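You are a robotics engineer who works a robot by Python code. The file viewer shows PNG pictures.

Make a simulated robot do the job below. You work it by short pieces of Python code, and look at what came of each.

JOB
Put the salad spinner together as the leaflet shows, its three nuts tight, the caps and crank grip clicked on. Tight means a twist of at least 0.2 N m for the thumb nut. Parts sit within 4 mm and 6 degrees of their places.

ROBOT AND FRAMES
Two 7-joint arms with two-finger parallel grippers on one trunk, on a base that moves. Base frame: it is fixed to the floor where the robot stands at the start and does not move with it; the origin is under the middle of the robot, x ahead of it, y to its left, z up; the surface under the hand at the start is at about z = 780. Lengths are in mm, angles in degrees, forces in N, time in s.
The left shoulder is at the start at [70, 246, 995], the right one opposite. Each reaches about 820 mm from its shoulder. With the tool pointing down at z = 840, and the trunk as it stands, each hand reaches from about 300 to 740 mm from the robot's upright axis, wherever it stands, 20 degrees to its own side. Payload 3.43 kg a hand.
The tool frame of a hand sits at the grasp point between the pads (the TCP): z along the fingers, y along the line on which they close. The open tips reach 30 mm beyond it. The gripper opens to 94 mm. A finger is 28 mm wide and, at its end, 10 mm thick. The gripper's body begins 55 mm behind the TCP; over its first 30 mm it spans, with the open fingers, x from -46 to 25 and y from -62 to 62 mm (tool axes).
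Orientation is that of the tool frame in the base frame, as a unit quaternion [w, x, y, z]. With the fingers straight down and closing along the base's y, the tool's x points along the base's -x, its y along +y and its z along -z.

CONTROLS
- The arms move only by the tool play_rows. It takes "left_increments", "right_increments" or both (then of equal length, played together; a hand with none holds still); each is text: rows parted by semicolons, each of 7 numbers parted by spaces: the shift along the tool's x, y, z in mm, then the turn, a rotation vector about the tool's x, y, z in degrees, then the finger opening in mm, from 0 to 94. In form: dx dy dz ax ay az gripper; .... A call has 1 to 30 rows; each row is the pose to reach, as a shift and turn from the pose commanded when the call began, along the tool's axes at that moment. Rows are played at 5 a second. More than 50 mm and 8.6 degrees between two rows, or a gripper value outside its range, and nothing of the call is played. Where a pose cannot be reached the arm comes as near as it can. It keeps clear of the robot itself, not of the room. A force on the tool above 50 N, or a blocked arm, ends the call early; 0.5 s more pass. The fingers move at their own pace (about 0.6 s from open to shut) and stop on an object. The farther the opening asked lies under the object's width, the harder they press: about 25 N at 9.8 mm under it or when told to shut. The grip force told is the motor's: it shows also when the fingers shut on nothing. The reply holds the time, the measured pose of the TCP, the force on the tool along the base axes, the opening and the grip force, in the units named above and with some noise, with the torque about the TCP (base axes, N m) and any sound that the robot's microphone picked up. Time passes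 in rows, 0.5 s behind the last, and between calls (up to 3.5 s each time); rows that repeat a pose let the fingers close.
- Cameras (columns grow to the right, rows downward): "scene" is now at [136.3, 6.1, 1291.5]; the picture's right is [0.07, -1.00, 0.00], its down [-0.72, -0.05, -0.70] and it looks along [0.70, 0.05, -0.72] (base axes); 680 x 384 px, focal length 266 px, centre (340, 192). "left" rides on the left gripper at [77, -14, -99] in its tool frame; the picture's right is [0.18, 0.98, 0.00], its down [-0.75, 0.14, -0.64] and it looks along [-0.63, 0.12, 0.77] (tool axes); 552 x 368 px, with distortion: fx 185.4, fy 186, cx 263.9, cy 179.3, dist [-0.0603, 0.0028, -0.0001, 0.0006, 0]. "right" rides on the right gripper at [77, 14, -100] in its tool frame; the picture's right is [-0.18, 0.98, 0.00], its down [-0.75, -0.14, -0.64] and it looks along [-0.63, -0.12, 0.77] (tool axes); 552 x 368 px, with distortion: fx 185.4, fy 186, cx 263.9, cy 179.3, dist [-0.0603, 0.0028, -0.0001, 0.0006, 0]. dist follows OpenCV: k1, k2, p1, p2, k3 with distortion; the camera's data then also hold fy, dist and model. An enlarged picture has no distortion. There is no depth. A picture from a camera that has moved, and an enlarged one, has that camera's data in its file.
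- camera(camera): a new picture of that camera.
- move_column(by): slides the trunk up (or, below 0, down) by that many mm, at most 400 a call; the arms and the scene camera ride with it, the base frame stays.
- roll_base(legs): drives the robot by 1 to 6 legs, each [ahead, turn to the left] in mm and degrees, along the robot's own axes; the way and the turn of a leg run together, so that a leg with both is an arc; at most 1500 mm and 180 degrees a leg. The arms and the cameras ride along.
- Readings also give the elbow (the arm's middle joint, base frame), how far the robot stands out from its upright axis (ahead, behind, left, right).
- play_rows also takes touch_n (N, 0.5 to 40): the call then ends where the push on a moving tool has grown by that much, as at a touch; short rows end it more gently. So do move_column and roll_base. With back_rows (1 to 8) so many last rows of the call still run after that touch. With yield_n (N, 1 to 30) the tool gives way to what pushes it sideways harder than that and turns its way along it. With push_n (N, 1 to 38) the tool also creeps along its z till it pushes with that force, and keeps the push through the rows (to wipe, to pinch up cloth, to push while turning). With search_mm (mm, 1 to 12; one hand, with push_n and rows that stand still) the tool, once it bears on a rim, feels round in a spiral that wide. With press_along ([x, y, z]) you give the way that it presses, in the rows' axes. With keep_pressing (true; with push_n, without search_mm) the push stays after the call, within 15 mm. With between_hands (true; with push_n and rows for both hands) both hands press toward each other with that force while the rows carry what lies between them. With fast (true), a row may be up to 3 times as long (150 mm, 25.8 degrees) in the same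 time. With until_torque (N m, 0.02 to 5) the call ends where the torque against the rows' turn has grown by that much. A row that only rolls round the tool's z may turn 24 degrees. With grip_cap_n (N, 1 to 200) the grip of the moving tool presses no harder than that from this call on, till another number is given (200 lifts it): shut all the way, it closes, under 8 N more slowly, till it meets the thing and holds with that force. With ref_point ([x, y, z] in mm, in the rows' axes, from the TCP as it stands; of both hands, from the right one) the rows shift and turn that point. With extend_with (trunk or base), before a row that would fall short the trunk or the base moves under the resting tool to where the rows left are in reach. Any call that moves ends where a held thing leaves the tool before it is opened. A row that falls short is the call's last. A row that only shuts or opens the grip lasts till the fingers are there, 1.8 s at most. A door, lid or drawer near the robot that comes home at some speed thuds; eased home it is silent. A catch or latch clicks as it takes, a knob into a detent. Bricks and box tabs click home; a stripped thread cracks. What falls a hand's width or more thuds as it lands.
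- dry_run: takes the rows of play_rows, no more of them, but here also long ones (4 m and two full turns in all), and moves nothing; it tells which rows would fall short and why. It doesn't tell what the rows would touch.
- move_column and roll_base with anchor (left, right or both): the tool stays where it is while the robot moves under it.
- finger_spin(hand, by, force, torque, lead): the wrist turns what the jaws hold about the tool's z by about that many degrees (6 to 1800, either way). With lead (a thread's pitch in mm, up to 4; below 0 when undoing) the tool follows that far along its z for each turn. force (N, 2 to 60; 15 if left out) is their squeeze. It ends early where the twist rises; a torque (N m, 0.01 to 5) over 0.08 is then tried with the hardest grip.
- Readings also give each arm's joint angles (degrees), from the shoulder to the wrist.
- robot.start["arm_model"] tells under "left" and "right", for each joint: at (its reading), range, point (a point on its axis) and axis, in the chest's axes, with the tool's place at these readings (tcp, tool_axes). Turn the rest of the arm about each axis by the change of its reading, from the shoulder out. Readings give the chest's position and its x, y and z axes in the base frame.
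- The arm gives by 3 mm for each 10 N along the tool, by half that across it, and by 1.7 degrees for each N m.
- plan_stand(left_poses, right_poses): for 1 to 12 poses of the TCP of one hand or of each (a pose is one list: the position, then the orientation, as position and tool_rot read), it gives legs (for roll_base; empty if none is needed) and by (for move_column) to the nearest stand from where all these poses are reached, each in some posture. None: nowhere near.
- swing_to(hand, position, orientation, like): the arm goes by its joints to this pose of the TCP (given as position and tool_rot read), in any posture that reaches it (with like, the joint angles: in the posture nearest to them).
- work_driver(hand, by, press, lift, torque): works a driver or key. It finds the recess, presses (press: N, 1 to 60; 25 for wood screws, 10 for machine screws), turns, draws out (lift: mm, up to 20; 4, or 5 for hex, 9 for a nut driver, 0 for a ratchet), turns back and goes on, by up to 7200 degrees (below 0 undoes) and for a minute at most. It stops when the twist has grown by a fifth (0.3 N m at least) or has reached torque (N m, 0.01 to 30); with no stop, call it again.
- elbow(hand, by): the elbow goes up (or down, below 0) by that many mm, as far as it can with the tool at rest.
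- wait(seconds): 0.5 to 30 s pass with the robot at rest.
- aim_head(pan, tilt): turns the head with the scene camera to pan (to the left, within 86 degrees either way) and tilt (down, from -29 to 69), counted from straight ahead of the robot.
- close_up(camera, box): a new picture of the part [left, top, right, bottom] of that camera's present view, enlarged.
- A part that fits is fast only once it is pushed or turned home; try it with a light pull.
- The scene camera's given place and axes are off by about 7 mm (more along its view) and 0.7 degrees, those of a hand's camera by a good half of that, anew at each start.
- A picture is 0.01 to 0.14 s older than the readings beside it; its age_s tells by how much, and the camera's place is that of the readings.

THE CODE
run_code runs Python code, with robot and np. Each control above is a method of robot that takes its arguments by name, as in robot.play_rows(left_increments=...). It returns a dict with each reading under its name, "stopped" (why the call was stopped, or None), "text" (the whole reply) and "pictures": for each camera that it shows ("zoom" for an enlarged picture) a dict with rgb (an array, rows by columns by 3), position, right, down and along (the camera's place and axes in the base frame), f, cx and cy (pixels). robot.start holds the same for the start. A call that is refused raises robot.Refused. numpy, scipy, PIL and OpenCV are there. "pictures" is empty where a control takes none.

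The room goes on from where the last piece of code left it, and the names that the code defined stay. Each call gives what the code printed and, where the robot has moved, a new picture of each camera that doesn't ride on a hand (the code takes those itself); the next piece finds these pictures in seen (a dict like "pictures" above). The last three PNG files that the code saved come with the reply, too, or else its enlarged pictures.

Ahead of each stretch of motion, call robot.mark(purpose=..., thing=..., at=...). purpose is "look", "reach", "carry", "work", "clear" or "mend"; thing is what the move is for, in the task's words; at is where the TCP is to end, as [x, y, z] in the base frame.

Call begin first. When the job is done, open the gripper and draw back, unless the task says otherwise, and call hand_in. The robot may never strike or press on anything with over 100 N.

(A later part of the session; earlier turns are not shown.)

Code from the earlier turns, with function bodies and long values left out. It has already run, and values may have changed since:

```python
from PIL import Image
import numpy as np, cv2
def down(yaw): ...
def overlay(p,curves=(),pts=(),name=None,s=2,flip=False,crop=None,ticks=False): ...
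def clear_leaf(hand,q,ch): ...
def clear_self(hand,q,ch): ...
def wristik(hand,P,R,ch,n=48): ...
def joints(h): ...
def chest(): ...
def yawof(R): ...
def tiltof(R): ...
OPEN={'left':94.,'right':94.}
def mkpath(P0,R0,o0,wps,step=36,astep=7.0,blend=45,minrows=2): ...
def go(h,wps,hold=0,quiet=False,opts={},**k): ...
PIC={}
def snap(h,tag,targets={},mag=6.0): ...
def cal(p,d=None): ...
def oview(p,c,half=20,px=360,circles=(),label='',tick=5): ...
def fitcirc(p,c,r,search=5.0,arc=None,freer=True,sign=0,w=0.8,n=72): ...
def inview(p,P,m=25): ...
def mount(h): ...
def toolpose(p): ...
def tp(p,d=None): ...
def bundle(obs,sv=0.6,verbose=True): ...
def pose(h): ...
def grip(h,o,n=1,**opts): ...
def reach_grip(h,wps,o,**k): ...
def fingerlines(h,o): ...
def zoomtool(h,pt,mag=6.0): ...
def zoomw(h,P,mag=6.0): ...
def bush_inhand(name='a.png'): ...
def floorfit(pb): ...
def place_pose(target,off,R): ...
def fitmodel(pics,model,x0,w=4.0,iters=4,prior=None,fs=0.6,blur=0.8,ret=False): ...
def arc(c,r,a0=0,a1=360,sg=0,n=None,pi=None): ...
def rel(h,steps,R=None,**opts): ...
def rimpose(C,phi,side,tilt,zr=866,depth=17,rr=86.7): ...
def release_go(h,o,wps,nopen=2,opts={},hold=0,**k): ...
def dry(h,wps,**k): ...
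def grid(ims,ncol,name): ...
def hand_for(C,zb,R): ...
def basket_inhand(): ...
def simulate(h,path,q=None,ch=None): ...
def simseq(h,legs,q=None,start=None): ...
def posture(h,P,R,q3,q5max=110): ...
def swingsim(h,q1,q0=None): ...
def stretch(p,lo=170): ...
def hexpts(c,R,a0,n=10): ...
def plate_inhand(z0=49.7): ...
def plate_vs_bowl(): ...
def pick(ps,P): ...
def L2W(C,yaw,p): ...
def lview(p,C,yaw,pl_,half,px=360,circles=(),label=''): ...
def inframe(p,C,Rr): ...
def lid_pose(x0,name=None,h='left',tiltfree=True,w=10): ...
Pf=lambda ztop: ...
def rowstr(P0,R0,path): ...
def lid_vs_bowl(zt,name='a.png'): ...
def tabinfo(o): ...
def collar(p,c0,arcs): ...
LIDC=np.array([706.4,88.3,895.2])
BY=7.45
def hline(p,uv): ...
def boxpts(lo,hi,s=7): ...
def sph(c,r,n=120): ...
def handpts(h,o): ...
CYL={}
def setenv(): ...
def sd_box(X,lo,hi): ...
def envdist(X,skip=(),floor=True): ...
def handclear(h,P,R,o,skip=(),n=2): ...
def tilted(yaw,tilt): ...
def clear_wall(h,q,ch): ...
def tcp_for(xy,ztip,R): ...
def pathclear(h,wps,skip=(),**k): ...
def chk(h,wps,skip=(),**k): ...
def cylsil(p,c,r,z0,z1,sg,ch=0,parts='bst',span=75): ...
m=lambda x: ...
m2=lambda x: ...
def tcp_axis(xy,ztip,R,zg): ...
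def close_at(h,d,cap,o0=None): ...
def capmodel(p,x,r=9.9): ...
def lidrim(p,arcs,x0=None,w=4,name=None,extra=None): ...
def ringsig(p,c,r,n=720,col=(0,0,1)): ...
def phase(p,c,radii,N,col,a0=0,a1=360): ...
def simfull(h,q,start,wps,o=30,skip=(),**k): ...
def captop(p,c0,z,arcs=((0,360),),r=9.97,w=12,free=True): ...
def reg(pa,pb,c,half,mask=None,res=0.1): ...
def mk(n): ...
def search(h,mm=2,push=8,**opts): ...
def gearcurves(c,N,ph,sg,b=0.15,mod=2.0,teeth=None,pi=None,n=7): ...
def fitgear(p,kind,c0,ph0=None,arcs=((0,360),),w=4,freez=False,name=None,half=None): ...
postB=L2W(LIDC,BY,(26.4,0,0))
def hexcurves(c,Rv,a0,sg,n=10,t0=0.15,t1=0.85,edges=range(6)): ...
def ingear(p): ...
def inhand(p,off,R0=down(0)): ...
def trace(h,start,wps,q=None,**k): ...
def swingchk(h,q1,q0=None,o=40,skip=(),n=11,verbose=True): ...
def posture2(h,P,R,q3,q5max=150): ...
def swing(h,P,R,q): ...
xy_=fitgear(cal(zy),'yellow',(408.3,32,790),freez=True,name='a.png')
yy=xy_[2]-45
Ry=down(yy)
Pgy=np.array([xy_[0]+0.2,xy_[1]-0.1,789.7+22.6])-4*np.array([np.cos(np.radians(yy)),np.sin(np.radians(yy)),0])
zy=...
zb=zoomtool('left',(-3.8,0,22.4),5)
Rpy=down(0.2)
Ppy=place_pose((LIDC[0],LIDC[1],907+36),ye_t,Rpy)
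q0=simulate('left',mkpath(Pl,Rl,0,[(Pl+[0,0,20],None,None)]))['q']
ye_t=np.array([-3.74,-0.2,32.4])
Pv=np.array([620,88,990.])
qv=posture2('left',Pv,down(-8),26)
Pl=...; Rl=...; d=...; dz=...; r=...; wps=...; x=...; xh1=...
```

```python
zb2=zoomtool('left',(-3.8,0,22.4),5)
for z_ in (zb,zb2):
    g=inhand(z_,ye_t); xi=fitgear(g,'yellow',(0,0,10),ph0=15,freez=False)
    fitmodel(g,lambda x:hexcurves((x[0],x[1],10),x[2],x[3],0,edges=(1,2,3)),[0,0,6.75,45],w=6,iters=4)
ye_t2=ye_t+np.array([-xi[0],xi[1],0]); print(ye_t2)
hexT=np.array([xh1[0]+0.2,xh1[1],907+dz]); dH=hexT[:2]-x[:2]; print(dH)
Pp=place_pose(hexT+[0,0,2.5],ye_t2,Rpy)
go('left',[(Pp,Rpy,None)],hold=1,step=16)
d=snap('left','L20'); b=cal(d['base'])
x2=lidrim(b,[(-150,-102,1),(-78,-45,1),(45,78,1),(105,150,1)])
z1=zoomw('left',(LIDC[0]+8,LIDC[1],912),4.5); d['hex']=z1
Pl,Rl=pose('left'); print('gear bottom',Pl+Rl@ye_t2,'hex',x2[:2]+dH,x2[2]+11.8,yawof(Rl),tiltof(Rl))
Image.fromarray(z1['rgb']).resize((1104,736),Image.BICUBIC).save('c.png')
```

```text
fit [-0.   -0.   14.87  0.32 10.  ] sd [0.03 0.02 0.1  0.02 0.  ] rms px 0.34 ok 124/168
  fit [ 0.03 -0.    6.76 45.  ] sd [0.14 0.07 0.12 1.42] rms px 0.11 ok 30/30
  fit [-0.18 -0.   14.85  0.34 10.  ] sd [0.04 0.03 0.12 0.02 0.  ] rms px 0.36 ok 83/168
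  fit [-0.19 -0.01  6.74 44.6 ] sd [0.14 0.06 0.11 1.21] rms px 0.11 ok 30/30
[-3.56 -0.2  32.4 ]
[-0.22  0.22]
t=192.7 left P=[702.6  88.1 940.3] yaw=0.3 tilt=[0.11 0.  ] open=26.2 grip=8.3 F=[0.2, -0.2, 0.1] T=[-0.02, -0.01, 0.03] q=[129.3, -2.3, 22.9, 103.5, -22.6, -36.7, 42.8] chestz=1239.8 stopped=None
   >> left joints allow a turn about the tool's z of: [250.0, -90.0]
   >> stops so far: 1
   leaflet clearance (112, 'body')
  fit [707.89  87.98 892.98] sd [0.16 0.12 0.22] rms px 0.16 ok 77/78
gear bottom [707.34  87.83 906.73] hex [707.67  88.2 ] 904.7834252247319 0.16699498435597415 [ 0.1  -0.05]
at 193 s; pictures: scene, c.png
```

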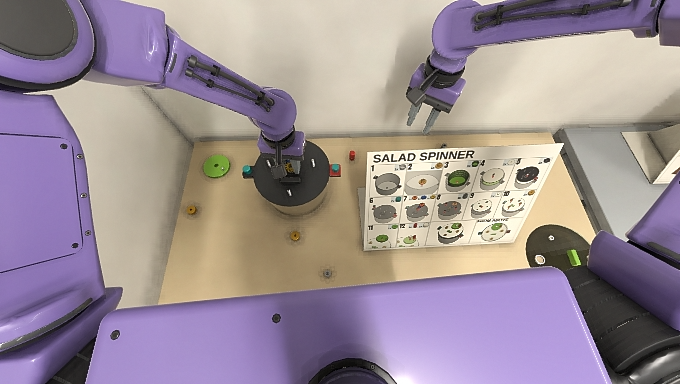

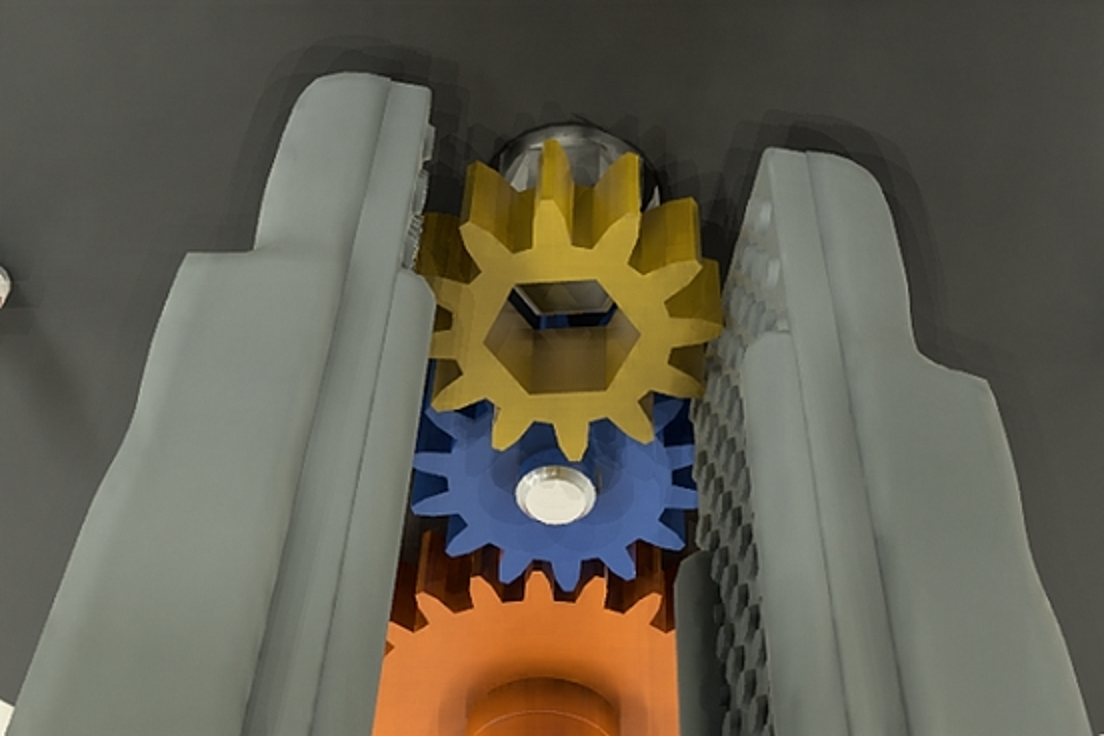

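```python
cB=fitcirc(cal(z1),np.array([x2[0]+26.3,x2[1]+3.8,x2[2]+13.1]),4,search=3); print(cB, cB[0][:2]-[26.8,3.82])
gb=Pl+Rl@ye_t2; e=0.5*((cB[0][:2]-[26.8,3.82])+(x2[:2]+dH))-gb[:2]; print(e)
if np.linalg.norm(e)<1:
    r=rel('left',[(e[0],e[1],z,-0.1) for z in (-0.4,-2,-3.5,-6,-9,-11.5,-13.2,-14.8)],touch_n=3)
    Pl,Rl=pose('left'); print('gear bottom',Pl+Rl@ye_t2)
    z1=zoomw('left',(LIDC[0]+8,LIDC[1],905),4.5)
    Image.fromarray(z1['rgb']).resize((1104,736),Image.BICUBIC).save('c.png')
```

```text
(array([734.3 ,  91.74, 906.08]), np.float64(3.9609913441789417), 0.08155658333798795, 1.0) [707.5   87.92]
[0.24 0.23]
t=195.0 left P=[702.2  87.6 928.5] yaw=0.3 tilt=[0.11 0.  ] open=26.2 grip=8.3 F=[-0.6, -0.3, 0.7] T=[0.0, -0.01, -0.01] q=[127.5, -3.0, 22.1, 102.7, -23.2, -35.1, 42.4] chestz=1239.8 stopped=stopped in row 8 (left hand): the force on the tool changed by as much as was asked; the commanded pose now lies on the row's line, as far along as the tool got
   >> left joints allow a turn about the tool's z of: [250.0, -90.0]
   >> stops so far: 1
   >> stopped in row 8 (left hand): the force on the tool changed by as much as was asked; the commanded pose now lies on the row's line, as far along as the tool got
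gear bottom [706.33  87.11 895.7 ]
at 195 s; pictures: scene, c.png
```

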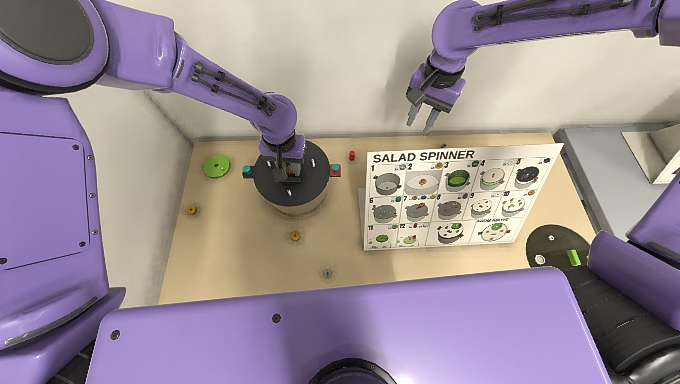

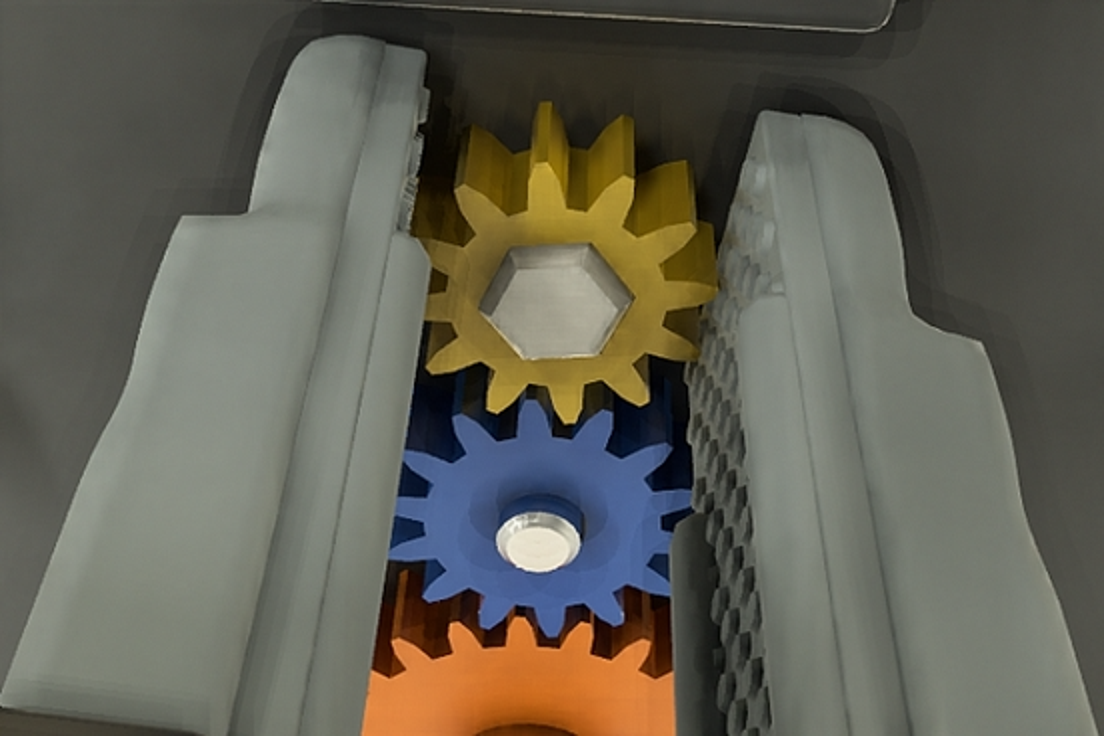

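```python
d=snap('left','L21'); x2=lidrim(cal(d['base']),[(-150,-102,1),(-78,-45,1),(45,78,1),(105,150,1)])
Pl,Rl=pose('left'); print('gear bottom over lid',(Pl+Rl@ye_t2)[2]-x2[2])
CYL['yellow']=(LIDC[0],LIDC[1],14,895,905.5)
p=cal(PIC['L17']['spacer']); print(fitcirc(p,np.array([467,-34,795.]),7,search=4), fitcirc(p,np.array([467,-34,795.]),3.6,search=4))
Image.fromarray(np.hstack([oview(p,(467,-34,795),16,500),oview(cal(PIC['L17']['nutC']),(558.6,68.2,792),16,500)])).save('a.png')
ch=chest()
for yy in (-30,0):
    S=sorted([q for q in wristik('left',np.array([467,-34,840.]),down(yy),ch,n=96) if abs(q[4])<150 and q[5]<=0],key=lambda q:q[2])
    print(yy)
    for q in S[:12:2]: print('   ',q.round(),clear_self('left',q,ch),clear_wall('left',q,ch),clear_leaf('left',q,ch))
```

```text
fit [707.19  86.56 894.17] sd [0.15 0.12 0.2 ] rms px 0.15 ok 77/78
gear bottom over lid 1.530439875552588
(array([464.99, -36.45, 795.  ]), np.float64(7.143693637977036), 0.18849557438889442, 0.7083333333333334) (array([467.41, -33.56, 795.  ]), np.float64(3.425027519416324), 0.058250434668564555, 0.9722222222222222)
-30
    [ 107.  -12.   40.  127. -100.  -44.  111.] 75 188 (113, 'body')
    [  96.    1.   45.  127. -100.  -60.  107.] 75 188 (113, 'body')
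    [  87.    9.   50.  127. -100.  -71.  105.] 75 151 (113, 'body')
    [  79.   15.   55.  127. -100.  -80.  103.] 75 124 (113, 'body')
    [  72.   19.   60.  127. -100.  -88.  102.] 75 104 (113, 'body')
    [  65.   22.   65.  127. -101.  -94.  101.] 75 90 (113, 'body')
0
    [ 107.  -12.   40.  127. -100.  -44.  141.] 75 188 (99, 'body')
    [  96.    1.   45.  127. -100.  -60.  137.] 75 188 (99, 'body')
    [  87.    9.   50.  127. -100.  -71.  135.] 75 151 (99, 'body')
    [  79.   15.   55.  127. -100.  -80.  133.] 75 124 (99, 'body')
    [  72.   19.   60.  127. -100.  -88.  132.] 75 104 (99, 'body')
    [  65.   22.   65.  127. -101.  -94.  131.] 75 90 (99, 'body')
at 195 s; pictures: a.png
```

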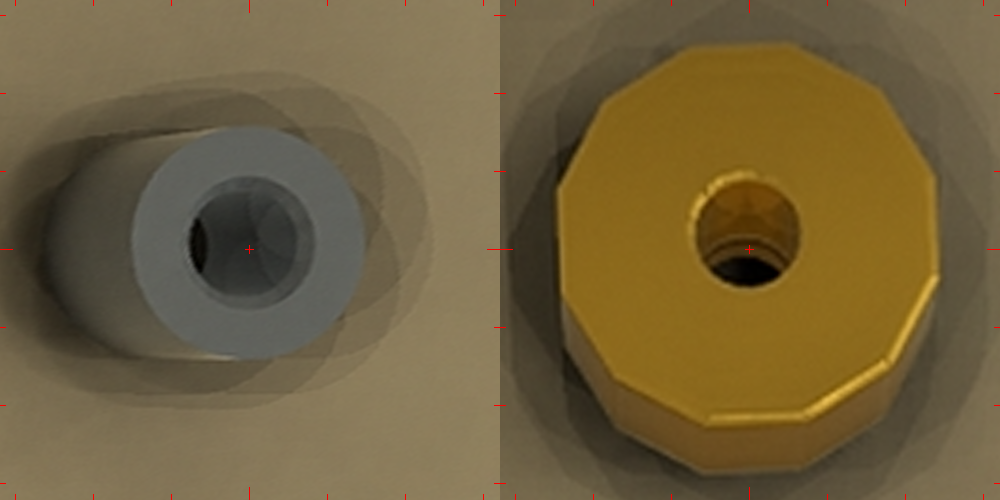

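```python
g=cal(z1)
cy=Pl+Rl@ye_t2
xa=fitgear(g,'yellow',(cy[0],cy[1],cy[2]+10),ph0=15.1,freez=True)
xb_=fitgear(g,'blue',(cy[0]+26.8,cy[1]+3.8,cy[2]+10),ph0=13.6,freez=True,arcs=((-60,60),(130,230)))
for zz in (-1.5,-1,0):
    xb_=fitgear(g,'blue',(cy[0]+26.8,cy[1]+3.8,cy[2]+10+zz),ph0=13.6,freez=False,arcs=((-60,60),(130,230))); print(zz,xb_[:2]-cy[:2])
xi=fitgear(inhand(z1,ye_t2),'yellow',(0,0,10),ph0=15,freez=False)
zs=zoomw('scene',(postB[0],postB[1],905)); Image.fromarray(zs['rgb']).resize((1360,768),Image.BICUBIC).save('c.png')
```

```text
fit [706.41  87.13  15.16   0.33 905.64] sd [0.88 0.13 0.1  0.06 1.24] rms px 0.32 ok 137/168
  fit [733.16  90.53  13.61   0.3  905.4 ] sd [1.3  0.19 0.1  0.08 1.38] rms px 0.27 ok 105/112
  fit [734.27  90.7   13.6    0.24 904.2 ] sd [0.05 0.03 0.11 0.03 0.  ] rms px 0.29 ok 104/112
-1.5 [27.94  3.58]
  fit [733.81  90.63  13.61   0.27 904.7 ] sd [0.05 0.03 0.1  0.03 0.  ] rms px 0.25 ok 103/112
-1 [27.48  3.51]
  fit [732.87  90.49  13.61   0.32 905.7 ] sd [0.05 0.03 0.1  0.03 0.  ] rms px 0.28 ok 105/112
0 [26.55  3.38]
  fit [ 0.07  0.   14.87  0.33 10.  ] sd [0.03 0.03 0.1  0.02 0.  ] rms px 0.33 ok 137/168
at 195 s; pictures: c.png
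```

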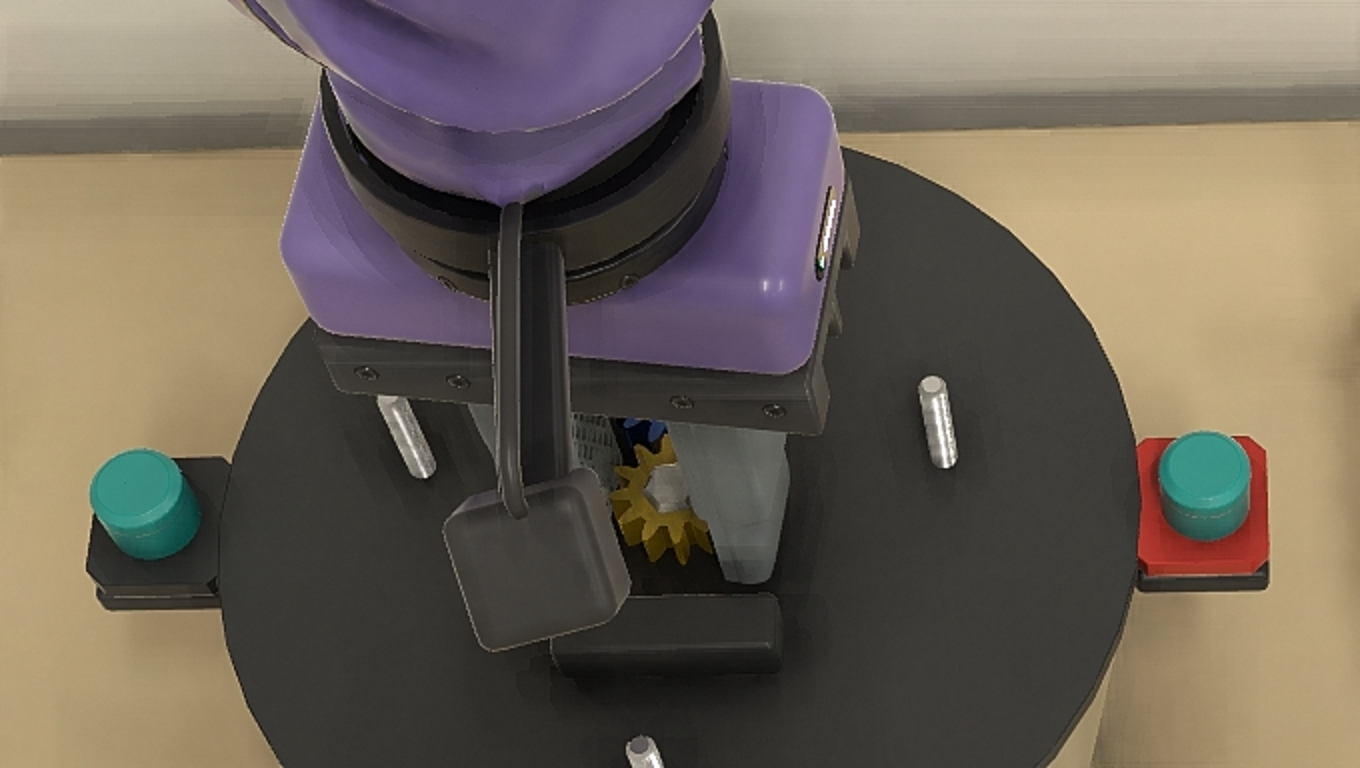

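```python
sp0=np.array([467.4,-33.7]); Rsp=down(-20)
Pgs=np.array([sp0[0],sp0[1],813.5])
for Pv in ((620,70,985),(595,60,980)):
    Pv=np.array(Pv,float)
    wps=[(Pl+[0,0,55],None,36),(Pv,down(-5),30)]
    q0=simfull('left',joints('left'),(Pl,Rl),wps,o=36,skip=('yellow','hex'))
    qs=posture2('left',Pgs+[0,0,35],Rsp,45); print(qs.round()); swingchk('left',qs,q0,o=30,skip=('spacer',),n=9)
simfull('left',qs,(Pgs+[0,0,35],Rsp),[(Pgs,None,None)],skip=('spacer',))
```

```text
6 {'leaf': (107, 'body'), 'own': 141, 'wall': 144, 'err': 0.0, 'q': array([145.,  -1.,  27., 124., -24., -32.,  44.])} body (57.9, 'orPin', 932) fingers (4.9, 'blue', 932)
[ 99.  -1.  45. 128. -98. -58. 117.]
   [618.  71. 987.] leaf 114 own 139 wall 188 [-0. -0.] -5 (115.5, 'studN') (31.2, 'studN')
   [591.  68. 960.] leaf 112 own 128 wall 188 [-4.  3.] -8 (87.6, 'studN') (27.5, 'studN')
   [568.  64. 936.] leaf 111 own 121 wall 188 [-7.  6.] -10 (67.9, 'studN') (23.7, 'bowl')
   [546.  58. 915.] leaf 110 own 118 wall 188 [-8.  8.] -13 (54.3, 'studN') (40.0, 'bowl')
   [528.  48. 897.] leaf 108 own 120 wall 188 [-8.  9.] -15 (58.9, 'studN') (54.7, 'bowl')
   [511.  35. 880.] leaf 107 own 107 wall 188 [-7.  9.] -18 (59.3, 'bowl') (61.0, 'nutC')
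   [496.  16. 866.] leaf 106 own 93 wall 188 [-5.  8.] -19 (72.0, 'bowl') (58.7, 'nutC')
   [481.  -6. 855.] leaf 108 own 80 wall 188 [-2.  5.] -20 (90.0, 'bowl') (72.0, 'nutC')
   [468. -34. 848.] leaf 113 own 68 wall 188 [ 0. -0.] -20 (99.4, 'leaflet') (93.6, 'leaflet')
6 {'leaf': (105, 'body'), 'own': 117, 'wall': 144, 'err': 0.0, 'q': array([147.,  -4.,  28., 128., -25., -28.,  46.])} body (58.1, 'orPin', 933) fingers (4.9, 'blue', 933)
[ 99.  -1.  45. 128. -98. -58. 117.]
   [596.  65. 981.] leaf 117 own 118 wall 188 [0. 1.] -5 (110.8, 'studN') (33.2, 'studN')
   [571.  62. 957.] leaf 117 own 110 wall 188 [-4.  3.] -8 (89.4, 'studN') (35.7, 'bowl')
   [549.  58. 935.] leaf 116 own 106 wall 188 [-7.  6.] -11 (71.6, 'studN') (40.9, 'bowl')
   [530.  52. 916.] leaf 116 own 106 wall 188 [-8.  8.] -14 (65.4, 'studN') (56.4, 'bowl')
   [514.  43. 898.] leaf 115 own 110 wall 188 [-8.  9.] -16 (67.5, 'bowl') (68.9, 'bowl')
   [500.  30. 882.] leaf 113 own 97 wall 188 [-7.  9.] -18 (69.0, 'bowl') (66.9, 'nutC')
   [488.  13. 868.] leaf 112 own 86 wall 188 [-5.  7.] -20 (79.9, 'bowl') (65.7, 'nutC')
   [477.  -8. 857.] leaf 111 own 77 wall 188 [-3.  4.] -21 (94.1, 'bowl') (76.4, 'nutC')
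   [468. -34. 848.] leaf 113 own 68 wall 188 [ 0. -0.] -20 (99.4, 'leaflet') (93.6, 'leaflet')
3 {'leaf': (97, 'body'), 'own': 78, 'wall': 188, 'err': 0.0, 'q': array([  93.,   -2.,   42.,  123., -103.,  -57.,  118.])} body (85.2, 'leaflet', 814) fingers (86.0, 'leaflet', 814)
at 195 s; pictures: none, as the robot has not moved
```

```python
Pv=np.array([610,66,985.])
wps=[(Pl+[0,0,60],None,36),(Pv,down(-5),28)]
OPEN['left']=36
if chk('left',wps,skip=('yellow','hex')):
    robot.mark(purpose='clear',thing='yellow gear',at=[float(v) for v in Pv])
    r=release_go('left',36,wps,nopen=2)
    if r['stopped'] is None and abs(joints('left')[2]-27)<8:
        robot.mark(purpose='reach',thing='near spacer',at=[float(v) for v in Pgs])
        swing('left',Pgs+[0,0,35],Rsp,qs)
        d=snap('left','L22'); zq=zoomw('left',(sp0[0],sp0[1],790),6); d['sp']=zq
        Image.fromarray(zq['rgb']).resize((1104,736),Image.BICUBIC).save('a.png')
    zs=zoomw('scene',(LIDC[0]+10,LIDC[1],905)); PIC['S15']={'lid':zs}; Image.fromarray(zs['rgb']).resize((1360,768),Image.BICUBIC).save('c.png')
else: OPEN['left']=0
```

```text
(6, {'leaf': (106, 'body'), 'own': 131, 'wall': 144, 'err': 0.0, 'q': array([146.,  -2.,  28., 125., -24., -30.,  45.])}, 'every row is in reach') ('body', (60.7, 'orPin', 0), 'fingers', (4.9, 'blue', 0))
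t=197.4 left P=[608.8  68.4 985. ] yaw=-5.4 tilt=[ 0.22 -0.13] open=28.4 grip=0.0 F=[0.2, -1.1, 0.2] T=[-0.04, 0.02, -0.03] q=[146.3, -2.5, 27.3, 125.9, -23.3, -29.6, 43.1] chestz=1239.8 stopped=None
   >> left joints allow a turn about the tool's z of: [260.0, -80.0]
   >> stops so far: 1
   leaflet clearance (115, 'body')
t=199.5 left P=[468.8 -34.  847.9] yaw=-20.1 tilt=[ 0.09 -0.13] open=28.4 grip=0.0 F=[0.3, 0.7, 1.1] T=[-0.01, -0.02, -0.01] q=[100.6, -2.6, 43.9, 127.7, -98.8, -55.2, 118.1] chestz=1241.5 stopped=None
   >> stops so far: 1
   wall 189 leaf (113, 'body')
at 200 s; pictures: scene, a.png, c.png
```

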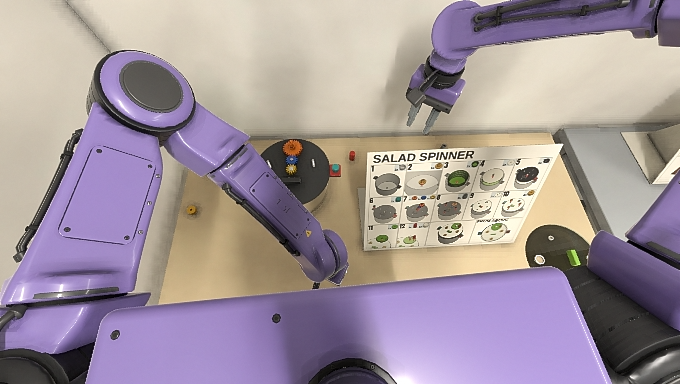

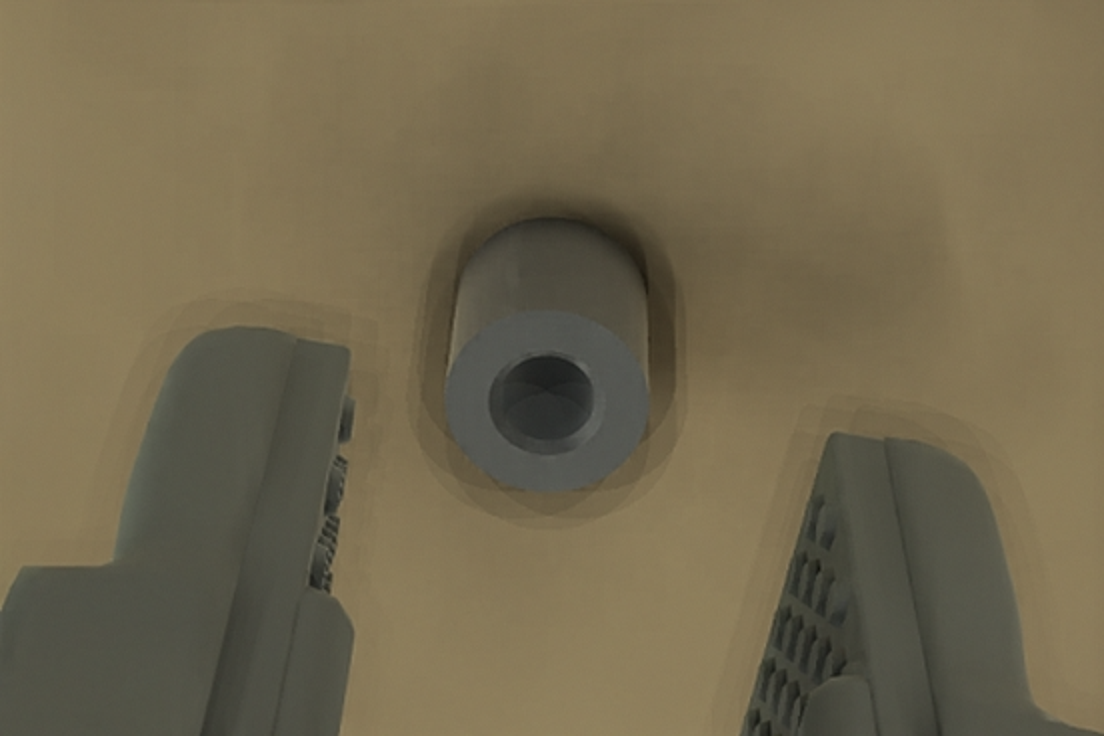

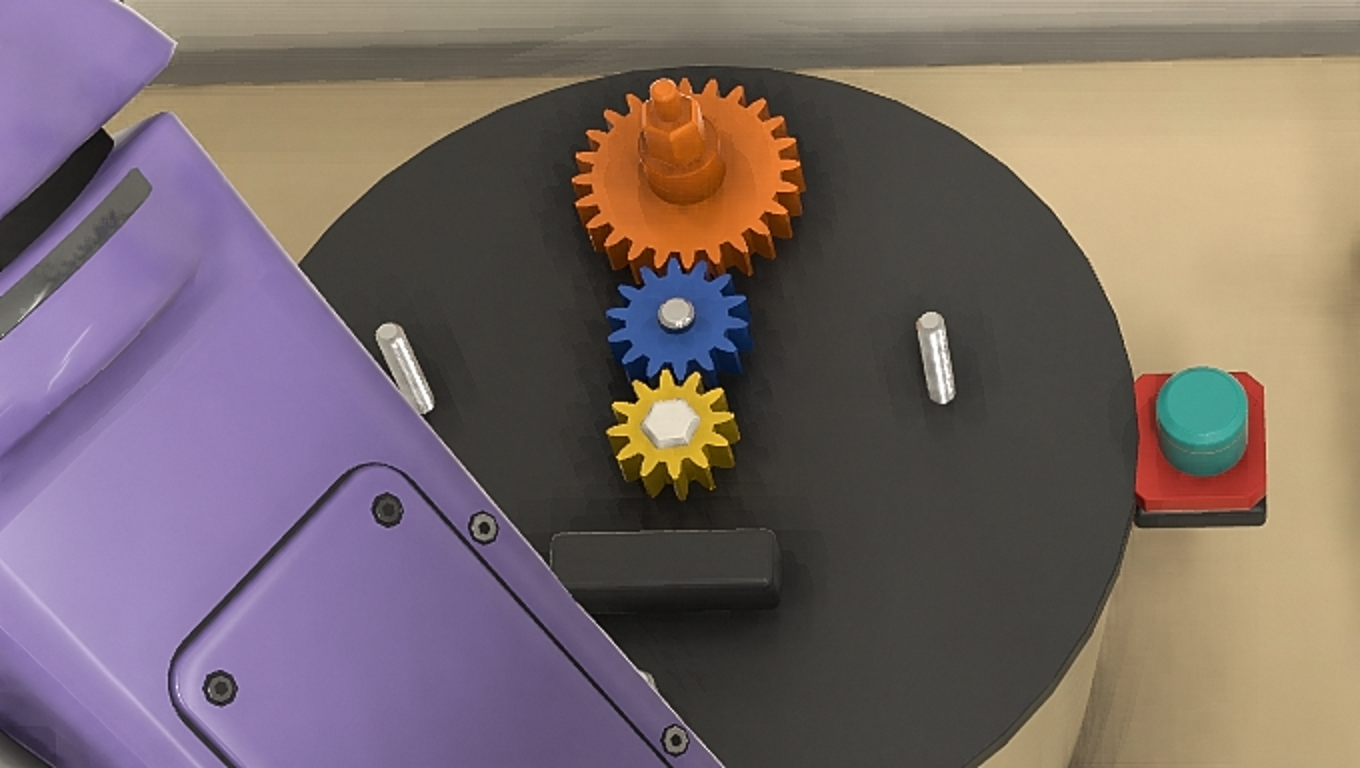

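```python
def spmodel(x,yaw,R=None,H=None):
    r=x[3] if R is None else R; h=x[4] if H is None else H
    c=(x[0],x[1],x[2]+h)
    return [arc(c,r,yaw-75,yaw+75,(1,0,-1)),arc(c,r,yaw+115,yaw+245,(1,0,-1)),arc((x[0],x[1],x[2]),r,yaw+125,yaw+235,(1,0.5,-0.5))]
g=cal(zq)
c0=fitcirc(g,np.array([sp0[0],sp0[1],795.]),4.2,search=4); print(c0)
xs=fitmodel(g,lambda x:spmodel(x,-20),[c0[0][0],c0[0][1],780,7.3,15],w=10,iters=5,prior=[99,99,0.01,9,9])
overlay(g,[c[0] for c in spmodel(xs,-20)],name='a.png',s=2)
g2=cal(PIC['L17']['spacer']); a2=np.degrees(np.arctan2(*(np.array(sp0)-g2['position'][:2])[::-1])); print(a2)
xs2=fitmodel(g2,lambda x:spmodel(x,a2),[467.4,-33.7,780,7.3,15],w=10,iters=5,prior=[99,99,0.01,9,9])
Pl,Rl=pose('left'); print(Pl)
```

```text
(array([467.26, -34.28, 795.  ]), np.float64(3.993444236149965), 0.1567832509299017, 0.9027777777777778)
  fit [466.68 -33.88 780.     7.41  15.9 ] sd [0.06 0.03 0.01 0.02 0.12] rms px 0.22 ok 89/96
-86.90154857409941
  fit [467.37 -33.06 780.     7.41  17.04] sd [0.04 0.14 0.01 0.03 0.36] rms px 0.29 ok 83/96
[467.78 -32.78 847.13]
at 200 s; pictures: a.png
```

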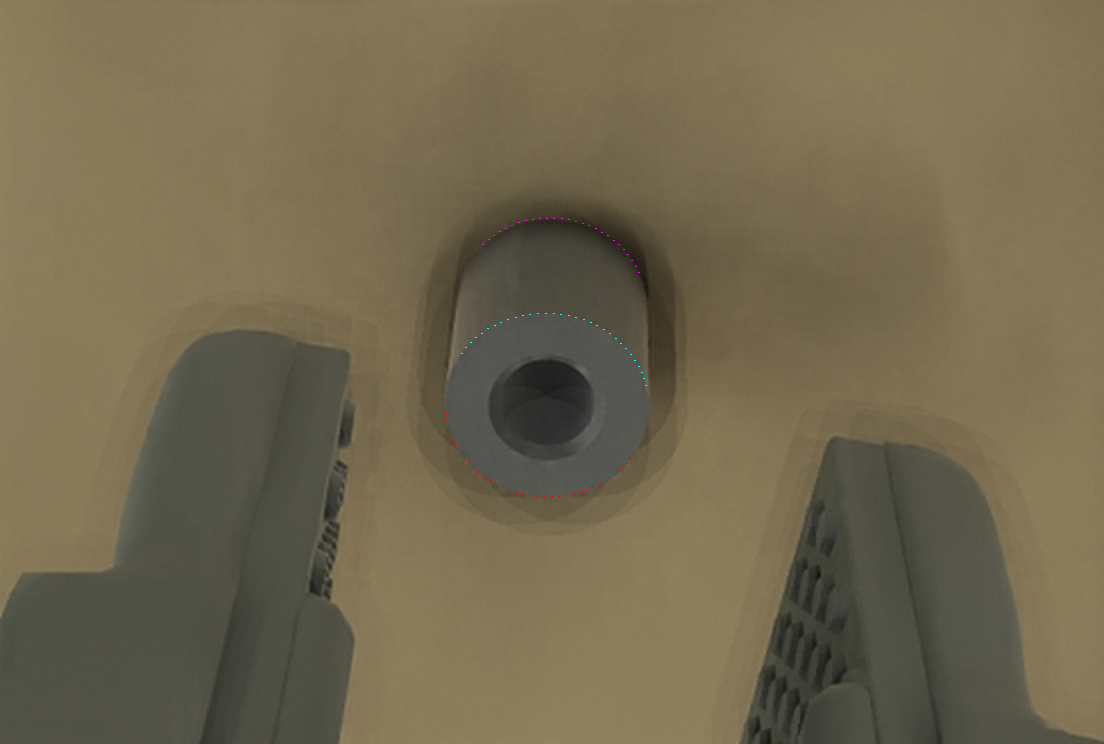

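```python
Pgs=np.array([xs[0],xs[1],813.2])+Rsp@np.array([0,0.2,0])
wps=[(Pgs+[0,0,14],Rsp,24),(Pgs,Rsp,24)]
if chk('left',wps,skip=('spacer',),step=14):
    go('left',wps,hold=1,step=14)
    zq=zoomtool('left',(0,0,24),6); g=inhand(zq,(0,0,33.2))
    xs=fitmodel(g,lambda x:spmodel(x,0,7.43,16),[0,0,0],w=14,iters=6,prior=[99,99,0.01])
    overlay(g,[c[0] for c in spmodel(xs,0,7.43,16)],name='a.png',s=2); print(pose('left')[0])
```

```text
(5, {'leaf': (98, 'body'), 'own': 75, 'wall': 189, 'err': 0.0, 'q': array([  95.,   -4.,   40.,  123., -104.,  -54.,  119.])}, 'every row is in reach') ('body', (85.5, 'leaflet', 4), 'fingers', (87.5, 'leaflet', 4))
t=200.9 left P=[467.6 -32.9 813.6] yaw=-20.1 tilt=[-0.05  0.36] open=23.8 grip=0.0 F=[-0.5, -0.6, 0.4] T=[0.0, -0.05, -0.01] q=[95.4, -5.1, 40.4, 122.6, -102.8, -54.0, 118.9] chestz=1241.5 stopped=None
   >> left joints allow a turn about the tool's z of: [130.0, -60.0]
   >> stops so far: 1
   leaflet clearance (98, 'body')
  fit [-0.72 -1.49 -0.  ] sd [0.03 0.03 0.01] rms px 0.34 ok 82/96
[466.77 -34.02 814.41]
at 201 s; pictures: scene, a.png
```

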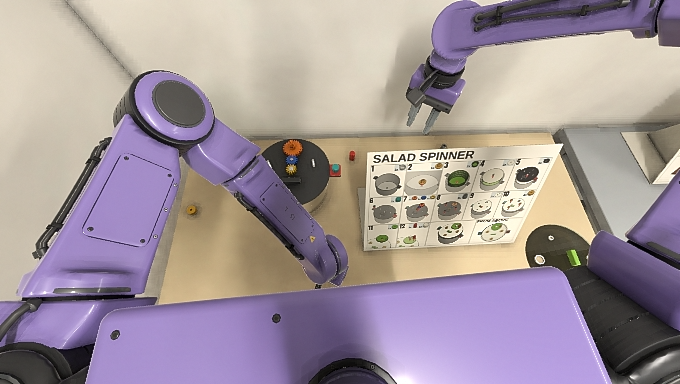

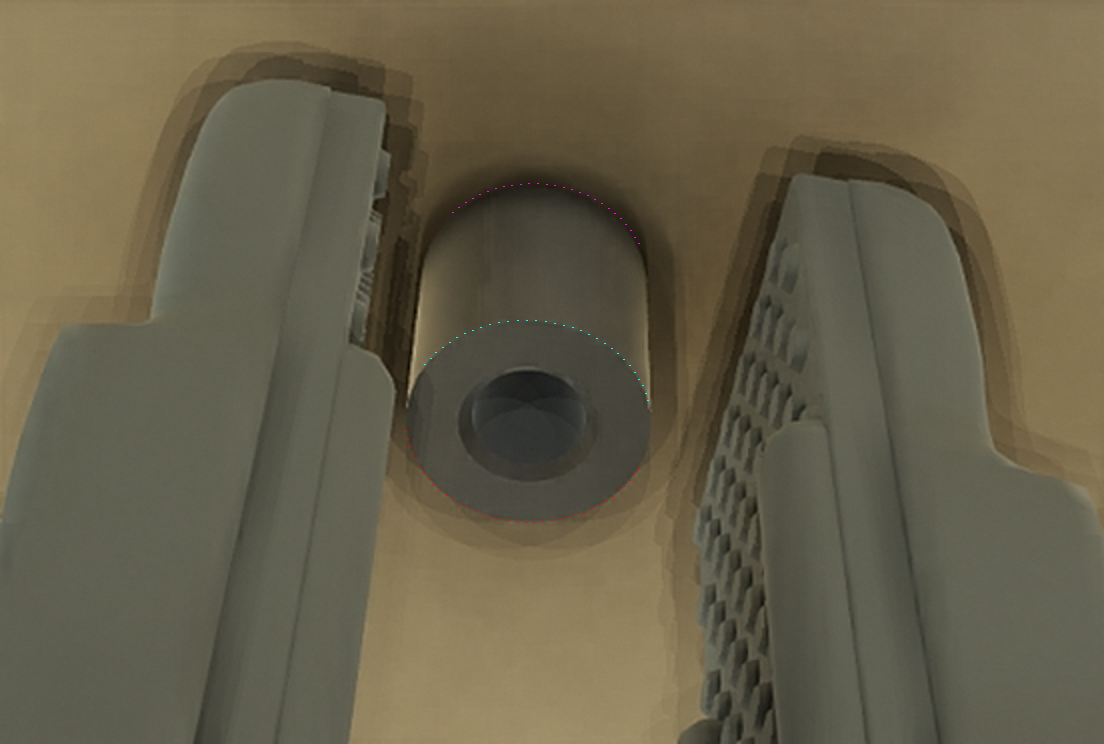

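```python
Pl,Rl=pose('left')
close_at('left',Rl@np.array([0.3,-1.3,0]),6)
zq=zoomtool('left',(0,0,24),6); g=inhand(zq,(0,0,33.2))
def spmodel2(x,yaw,R,H):
    c=(x[0],x[1],x[2]+H)
    return [arc(c,R,yaw-50,yaw+60,0),arc(c,R,yaw+120,yaw+225,0),arc((x[0],x[1],x[2]),R,yaw+130,yaw+220,0),arc(c,4.27,yaw-60,yaw+60,0),arc(c,4.27,yaw+120,yaw+240,0)][:3]
xs=fitmodel(g,lambda x:spmodel2(x,0,7.43,16),[-0.4,-0.2,0],w=8,iters=6,prior=[99,99,0.01])
overlay(g,[c[0] for c in spmodel2(xs,0,7.43,16)],name='a.png',s=2); Pl,Rl=pose('left'); print(Pl)
studL=L2W(LIDC,BY,(12.5,58,29.8)); studR=L2W(LIDC,BY,(12.5,-58,29.8)); studN=L2W(LIDC,BY,(-72,0,29.8))
q0=simulate('left',mkpath(Pl,Rl,0,[(Pl+[0,0,25],None,None)]))['q']
Pv=np.array([610,100,1000.]); qv=posture2('left',Pv,down(0),20); print(qv.round()); swingchk('left',qv,q0,o=15,skip=('spacer',),n=9)
sp_t=np.array([-xs[0],xs[1],33.2]); Pps=place_pose(studL+[0,0,22],sp_t,down(7))
simfull('left',qv,(Pv,down(0)),[(Pps+[-20,-10,12],down(7),None),(Pps,None,None),(Pps+[0,0,-52],None,None)],o=15,skip=('studL',))
```

```text
t=202.3 left P=[466.7 -34.8 814.5] yaw=-20.0 tilt=[-0.11  0.02] open=14.2 grip=5.4 F=[-0.5, 0.4, 0.7] T=[-0.03, 0.03, 0.01] q=[95.3, -5.0, 40.4, 122.7, -103.4, -53.9, 119.2] chestz=1241.5 stopped=None
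   >> left_mean force: [0.15, -0.19, 0.52]
   >> right_mean force: [-0.2, -0.35, 0.26]
   >> left joints allow a turn about the tool's z of: [130.0, -60.0]
   >> stops so far: 1
  fit [-0.25 -0.23 -0.  ] sd [0.03 0.05 0.01] rms px 0.44 ok 60/75
[465.97 -33.49 814.79]
[152.  -6.  20. 127.  -3. -29.  25.]
   [466. -35. 842.] leaf 111 own 75 wall 189 [-0. -0.] -20 (97.6, 'leaflet') (94.3, 'leaflet')
   [477.   2. 851.] leaf 111 own 86 wall 189 [-4.  6.] -21 (90.4, 'bowl') (74.2, 'nutC')
   [487.  32. 864.] leaf 116 own 98 wall 189 [-7. 10.] -19 (70.5, 'bowl') (61.4, 'nutC')
   [499.  55. 881.] leaf 122 own 111 wall 189 [-10.  12.] -17 (59.0, 'bowl') (67.2, 'nutC')
   [514.  72. 901.] leaf 128 own 114 wall 189 [-12.  12.] -14 (59.9, 'studN') (69.9, 'bowl')
   [531.  83. 921.] leaf 133 own 111 wall 189 [-12.  10.] -10 (59.7, 'studN') (59.2, 'bowl')
   [553.  89. 944.] leaf 136 own 114 wall 189 [-10.   7.] -7 (73.1, 'studN') (44.6, 'bowl')
   [580.  95. 970.] leaf 140 own 122 wall 189 [-6.  3.] -3 (97.7, 'studN') (44.3, 'studN')
   [ 610.  100. 1000.] leaf 144 own 126 wall 189 [0. 0.] 0 (129.0, 'studN') (45.2, 'studN')
7 {'leaf': (145, 'body'), 'own': 134, 'wall': 126, 'err': 0.0, 'q': array([129.,  -6.,  11., 101.,  -2., -32.,  24.])} body (50.4, 'orPin', 928) fingers (2.5, 'bowl', 928)
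at 202 s; pictures: scene, a.png
```

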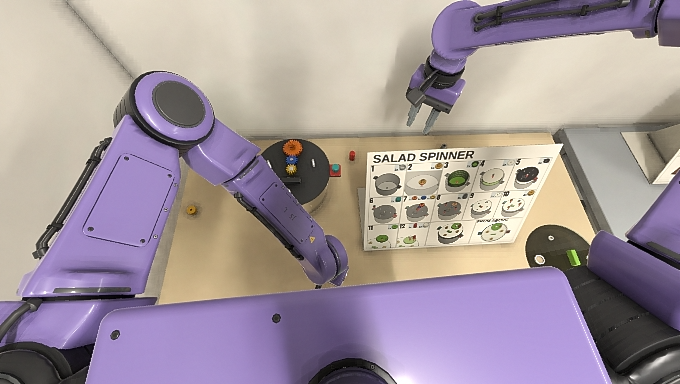

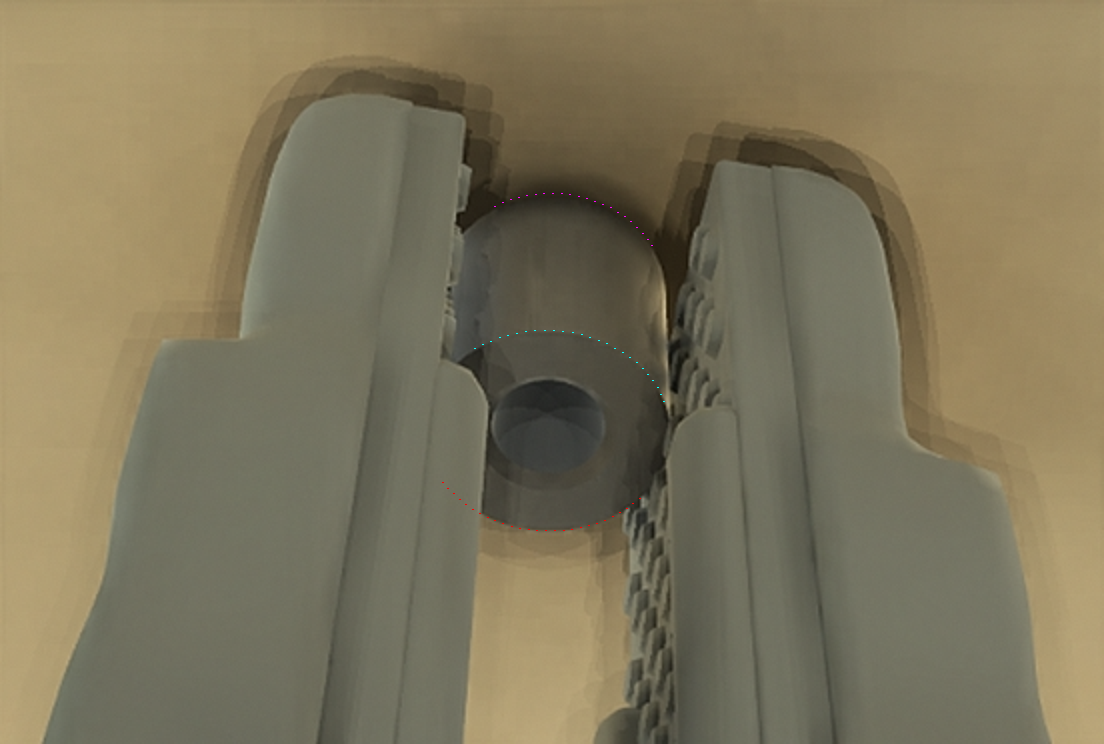

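```python
sp_t=np.array([-0.2,-0.25,33.9]); Rps=down(7); Pps=place_pose(studL+[0,0,22],sp_t,Rps)
robot.mark(purpose='carry',thing='spacer',at=[float(v) for v in Pps+[0,0,-52]])
r=rel('left',[(0,0,7),(0,0,18),(0,0,25)])
if r['stopped'] is None and r['left_opening']>12:
    r=swing('left',Pv,down(0),qv)
    wps=[(Pps+[-20,-10,12],Rps,None),(Pps,None,None)]
    if r['stopped'] is None and chk('left',wps,step=30):
        go('left',wps,hold=1,step=30)
        d=snap('left','L23'); b=cal(d['base'])
        x=lidrim(b,[(-170,-102,1),(-78,-35,1),(65,78,1),(105,150,1)],name='a.png')
        z1=zoomw('left',studL+[0,0,8],5); d['st']=z1
        Pl,Rl=pose('left'); print('bottom',Pl+Rl@sp_t,yawof(Rl),tiltof(Rl),'stud by lid',L2W(x,BY,(12.5,58,29.8)))
        Image.fromarray(z1['rgb']).resize((1104,736),Image.BICUBIC).save('b.png')
        zs=zoomw('scene',studL); d['sc']=zs; Image.fromarray(zs['rgb']).resize((1360,768),Image.BICUBIC).save('c.png')
```

```text
t=203.4 left P=[464.1 -35.2 840.3] yaw=-19.8 tilt=[-0.11  0.02] open=14.2 grip=5.7 F=[0.6, -0.2, -0.3] T=[-0.01, 0.0, -0.01] q=[99.7, -4.1, 43.0, 126.6, -99.9, -54.4, 119.1] chestz=1241.5 stopped=None
   >> left joints allow a turn about the tool's z of: [180.0, -50.0]
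   >> stops so far: 1
Traceback (most recent call last):
  File "code162", line 5, in <module>
    r=swing('left',Pv,down(0),qv)
  File "code148", line 2, in swing
    r=keep(robot.swing_to(hand=h,position=[float(v) for v in P],orientation=[float(v) for v in R2q(R)],like=[float(v) for v in q])); brief(r,h)
           ~~~~~~~~~~~~~~^^^^^^^^^^^^^^^^^^^^^^^^^^^^^^^^^^^^^^^^^^^^^^^^^^^^^^^^^^^^^^^^^^^^^^^^^^^^^^^^^^^^^^^^^^^^^^^^^^^^^^^^^
Refused: it found no way there; nothing moved
at 203 s; pictures: scene
```

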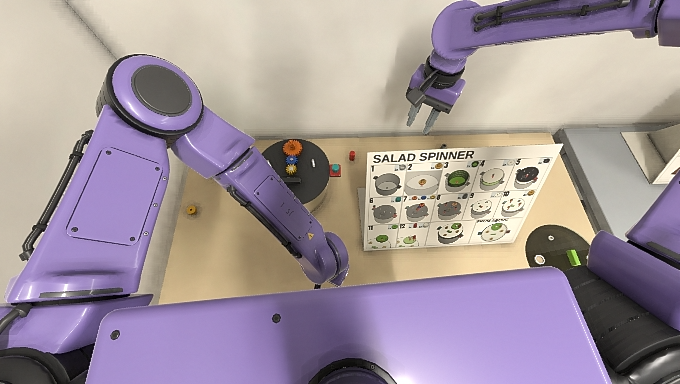

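```python
Pv=np.array([612,80,990.]); qv=posture2('left',Pv,down(-5),28); print(qv.round()); swingchk('left',qv,o=15,skip=('spacer',),n=9)
r=swing('left',Pv,down(-5),qv)
wps=[(Pps+[-20,-10,12],Rps,None),(Pps,None,None)]
if r['stopped'] is None and chk('left',wps,step=30):
    go('left',wps,hold=1,step=30)
    d=snap('left','L23'); b=cal(d['base'])
    x=lidrim(b,[(-170,-102,1),(-78,-35,1),(65,78,1),(105,150,1)],name='a.png')
    z1=zoomw('left',studL+[0,0,8],5); d['st']=z1
    Pl,Rl=pose('left'); print('bottom',Pl+Rl@sp_t,yawof(Rl),tiltof(Rl),'stud by lid',L2W(x,BY,(12.5,58,29.8)))
    Image.fromarray(z1['rgb']).resize((1104,736),Image.BICUBIC).save('b.png')
    zs=zoomw('scene',studL); d['sc']=zs; Image.fromarray(zs['rgb']).resize((1360,768),Image.BICUBIC).save('c.png')
```

```text
[144.   5.  28. 126. -34. -35.  52.]
   [464. -37. 840.] leaf 111 own 74 wall 189 [-0. -0.] -20 (97.5, 'leaflet') (93.6, 'leaflet')
   [484.  -9. 849.] leaf 103 own 85 wall 189 [-1.  4.] -19 (88.8, 'bowl') (75.4, 'nutC')
   [503.  15. 862.] leaf 102 own 97 wall 189 [-3.  7.] -18 (67.2, 'bowl') (56.1, 'nutC')
   [520.  35. 878.] leaf 103 own 110 wall 189 [-4.  8.] -16 (55.0, 'bowl') (57.3, 'nutC')
   [538.  51. 896.] leaf 107 own 125 wall 189 [-5.  9.] -14 (53.2, 'studN') (47.6, 'bowl')
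   [555.  62. 917.] leaf 111 own 125 wall 183 [-5.  8.] -12 (54.3, 'studN') (32.3, 'bowl')
   [573.  71. 939.] leaf 116 own 125 wall 178 [-4.  6.] -9 (71.8, 'studN') (20.6, 'bowl')
   [592.  76. 963.] leaf 120 own 128 wall 172 [-3.  3.] -7 (91.8, 'studN') (27.7, 'studN')
   [612.  80. 990.] leaf 125 own 135 wall 166 [0. 0.] -5 (119.0, 'studN') (35.4, 'studN')
t=205.6 left P=[613.   80.4 989.8] yaw=-5.3 tilt=[ 0.23 -0.01] open=14.2 grip=6.1 F=[-0.2, 0.2, 0.8] T=[0.01, -0.01, -0.01] q=[143.4, 6.0, 28.7, 126.1, -35.9, -35.3, 53.6] chestz=1239.4 stopped=None
   >> stops so far: 1
   wall 161 leaf (125, 'body')
(6, {'leaf': (127, 'body'), 'own': 146, 'wall': 126, 'err': 0.0, 'q': array([133.,  12.,  24., 105., -29., -46.,  50.])}, 'every row is in reach') ('body', (99.5, 'orPin', 5), 'fingers', (25.4, 'studL', 5))
t=207.4 left P=[709.2 148.3 981.4] yaw=7.3 tilt=[-0.12  0.11] open=14.2 grip=5.6 F=[0.0, -0.5, -1.0] T=[-0.01, 0.01, 0.0] q=[132.9, 11.6, 23.2, 105.0, -28.6, -46.3, 49.6] chestz=1239.2 stopped=None
   >> left joints allow a turn about the tool's z of: [260.0, -140.0]
   >> stops so far: 1
   leaflet clearance (174, 'body')
  fit [706.78  88.04 893.32] sd [0.27 0.22 0.32] rms px 0.13 ok 56/83
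bottom [709.46 149.1  946.85] 7.211107994205476 [-0.32  0.16] stud by lid [711.65 147.17 923.12]
at 207 s; pictures: scene, a.png, b.png, c.png
```

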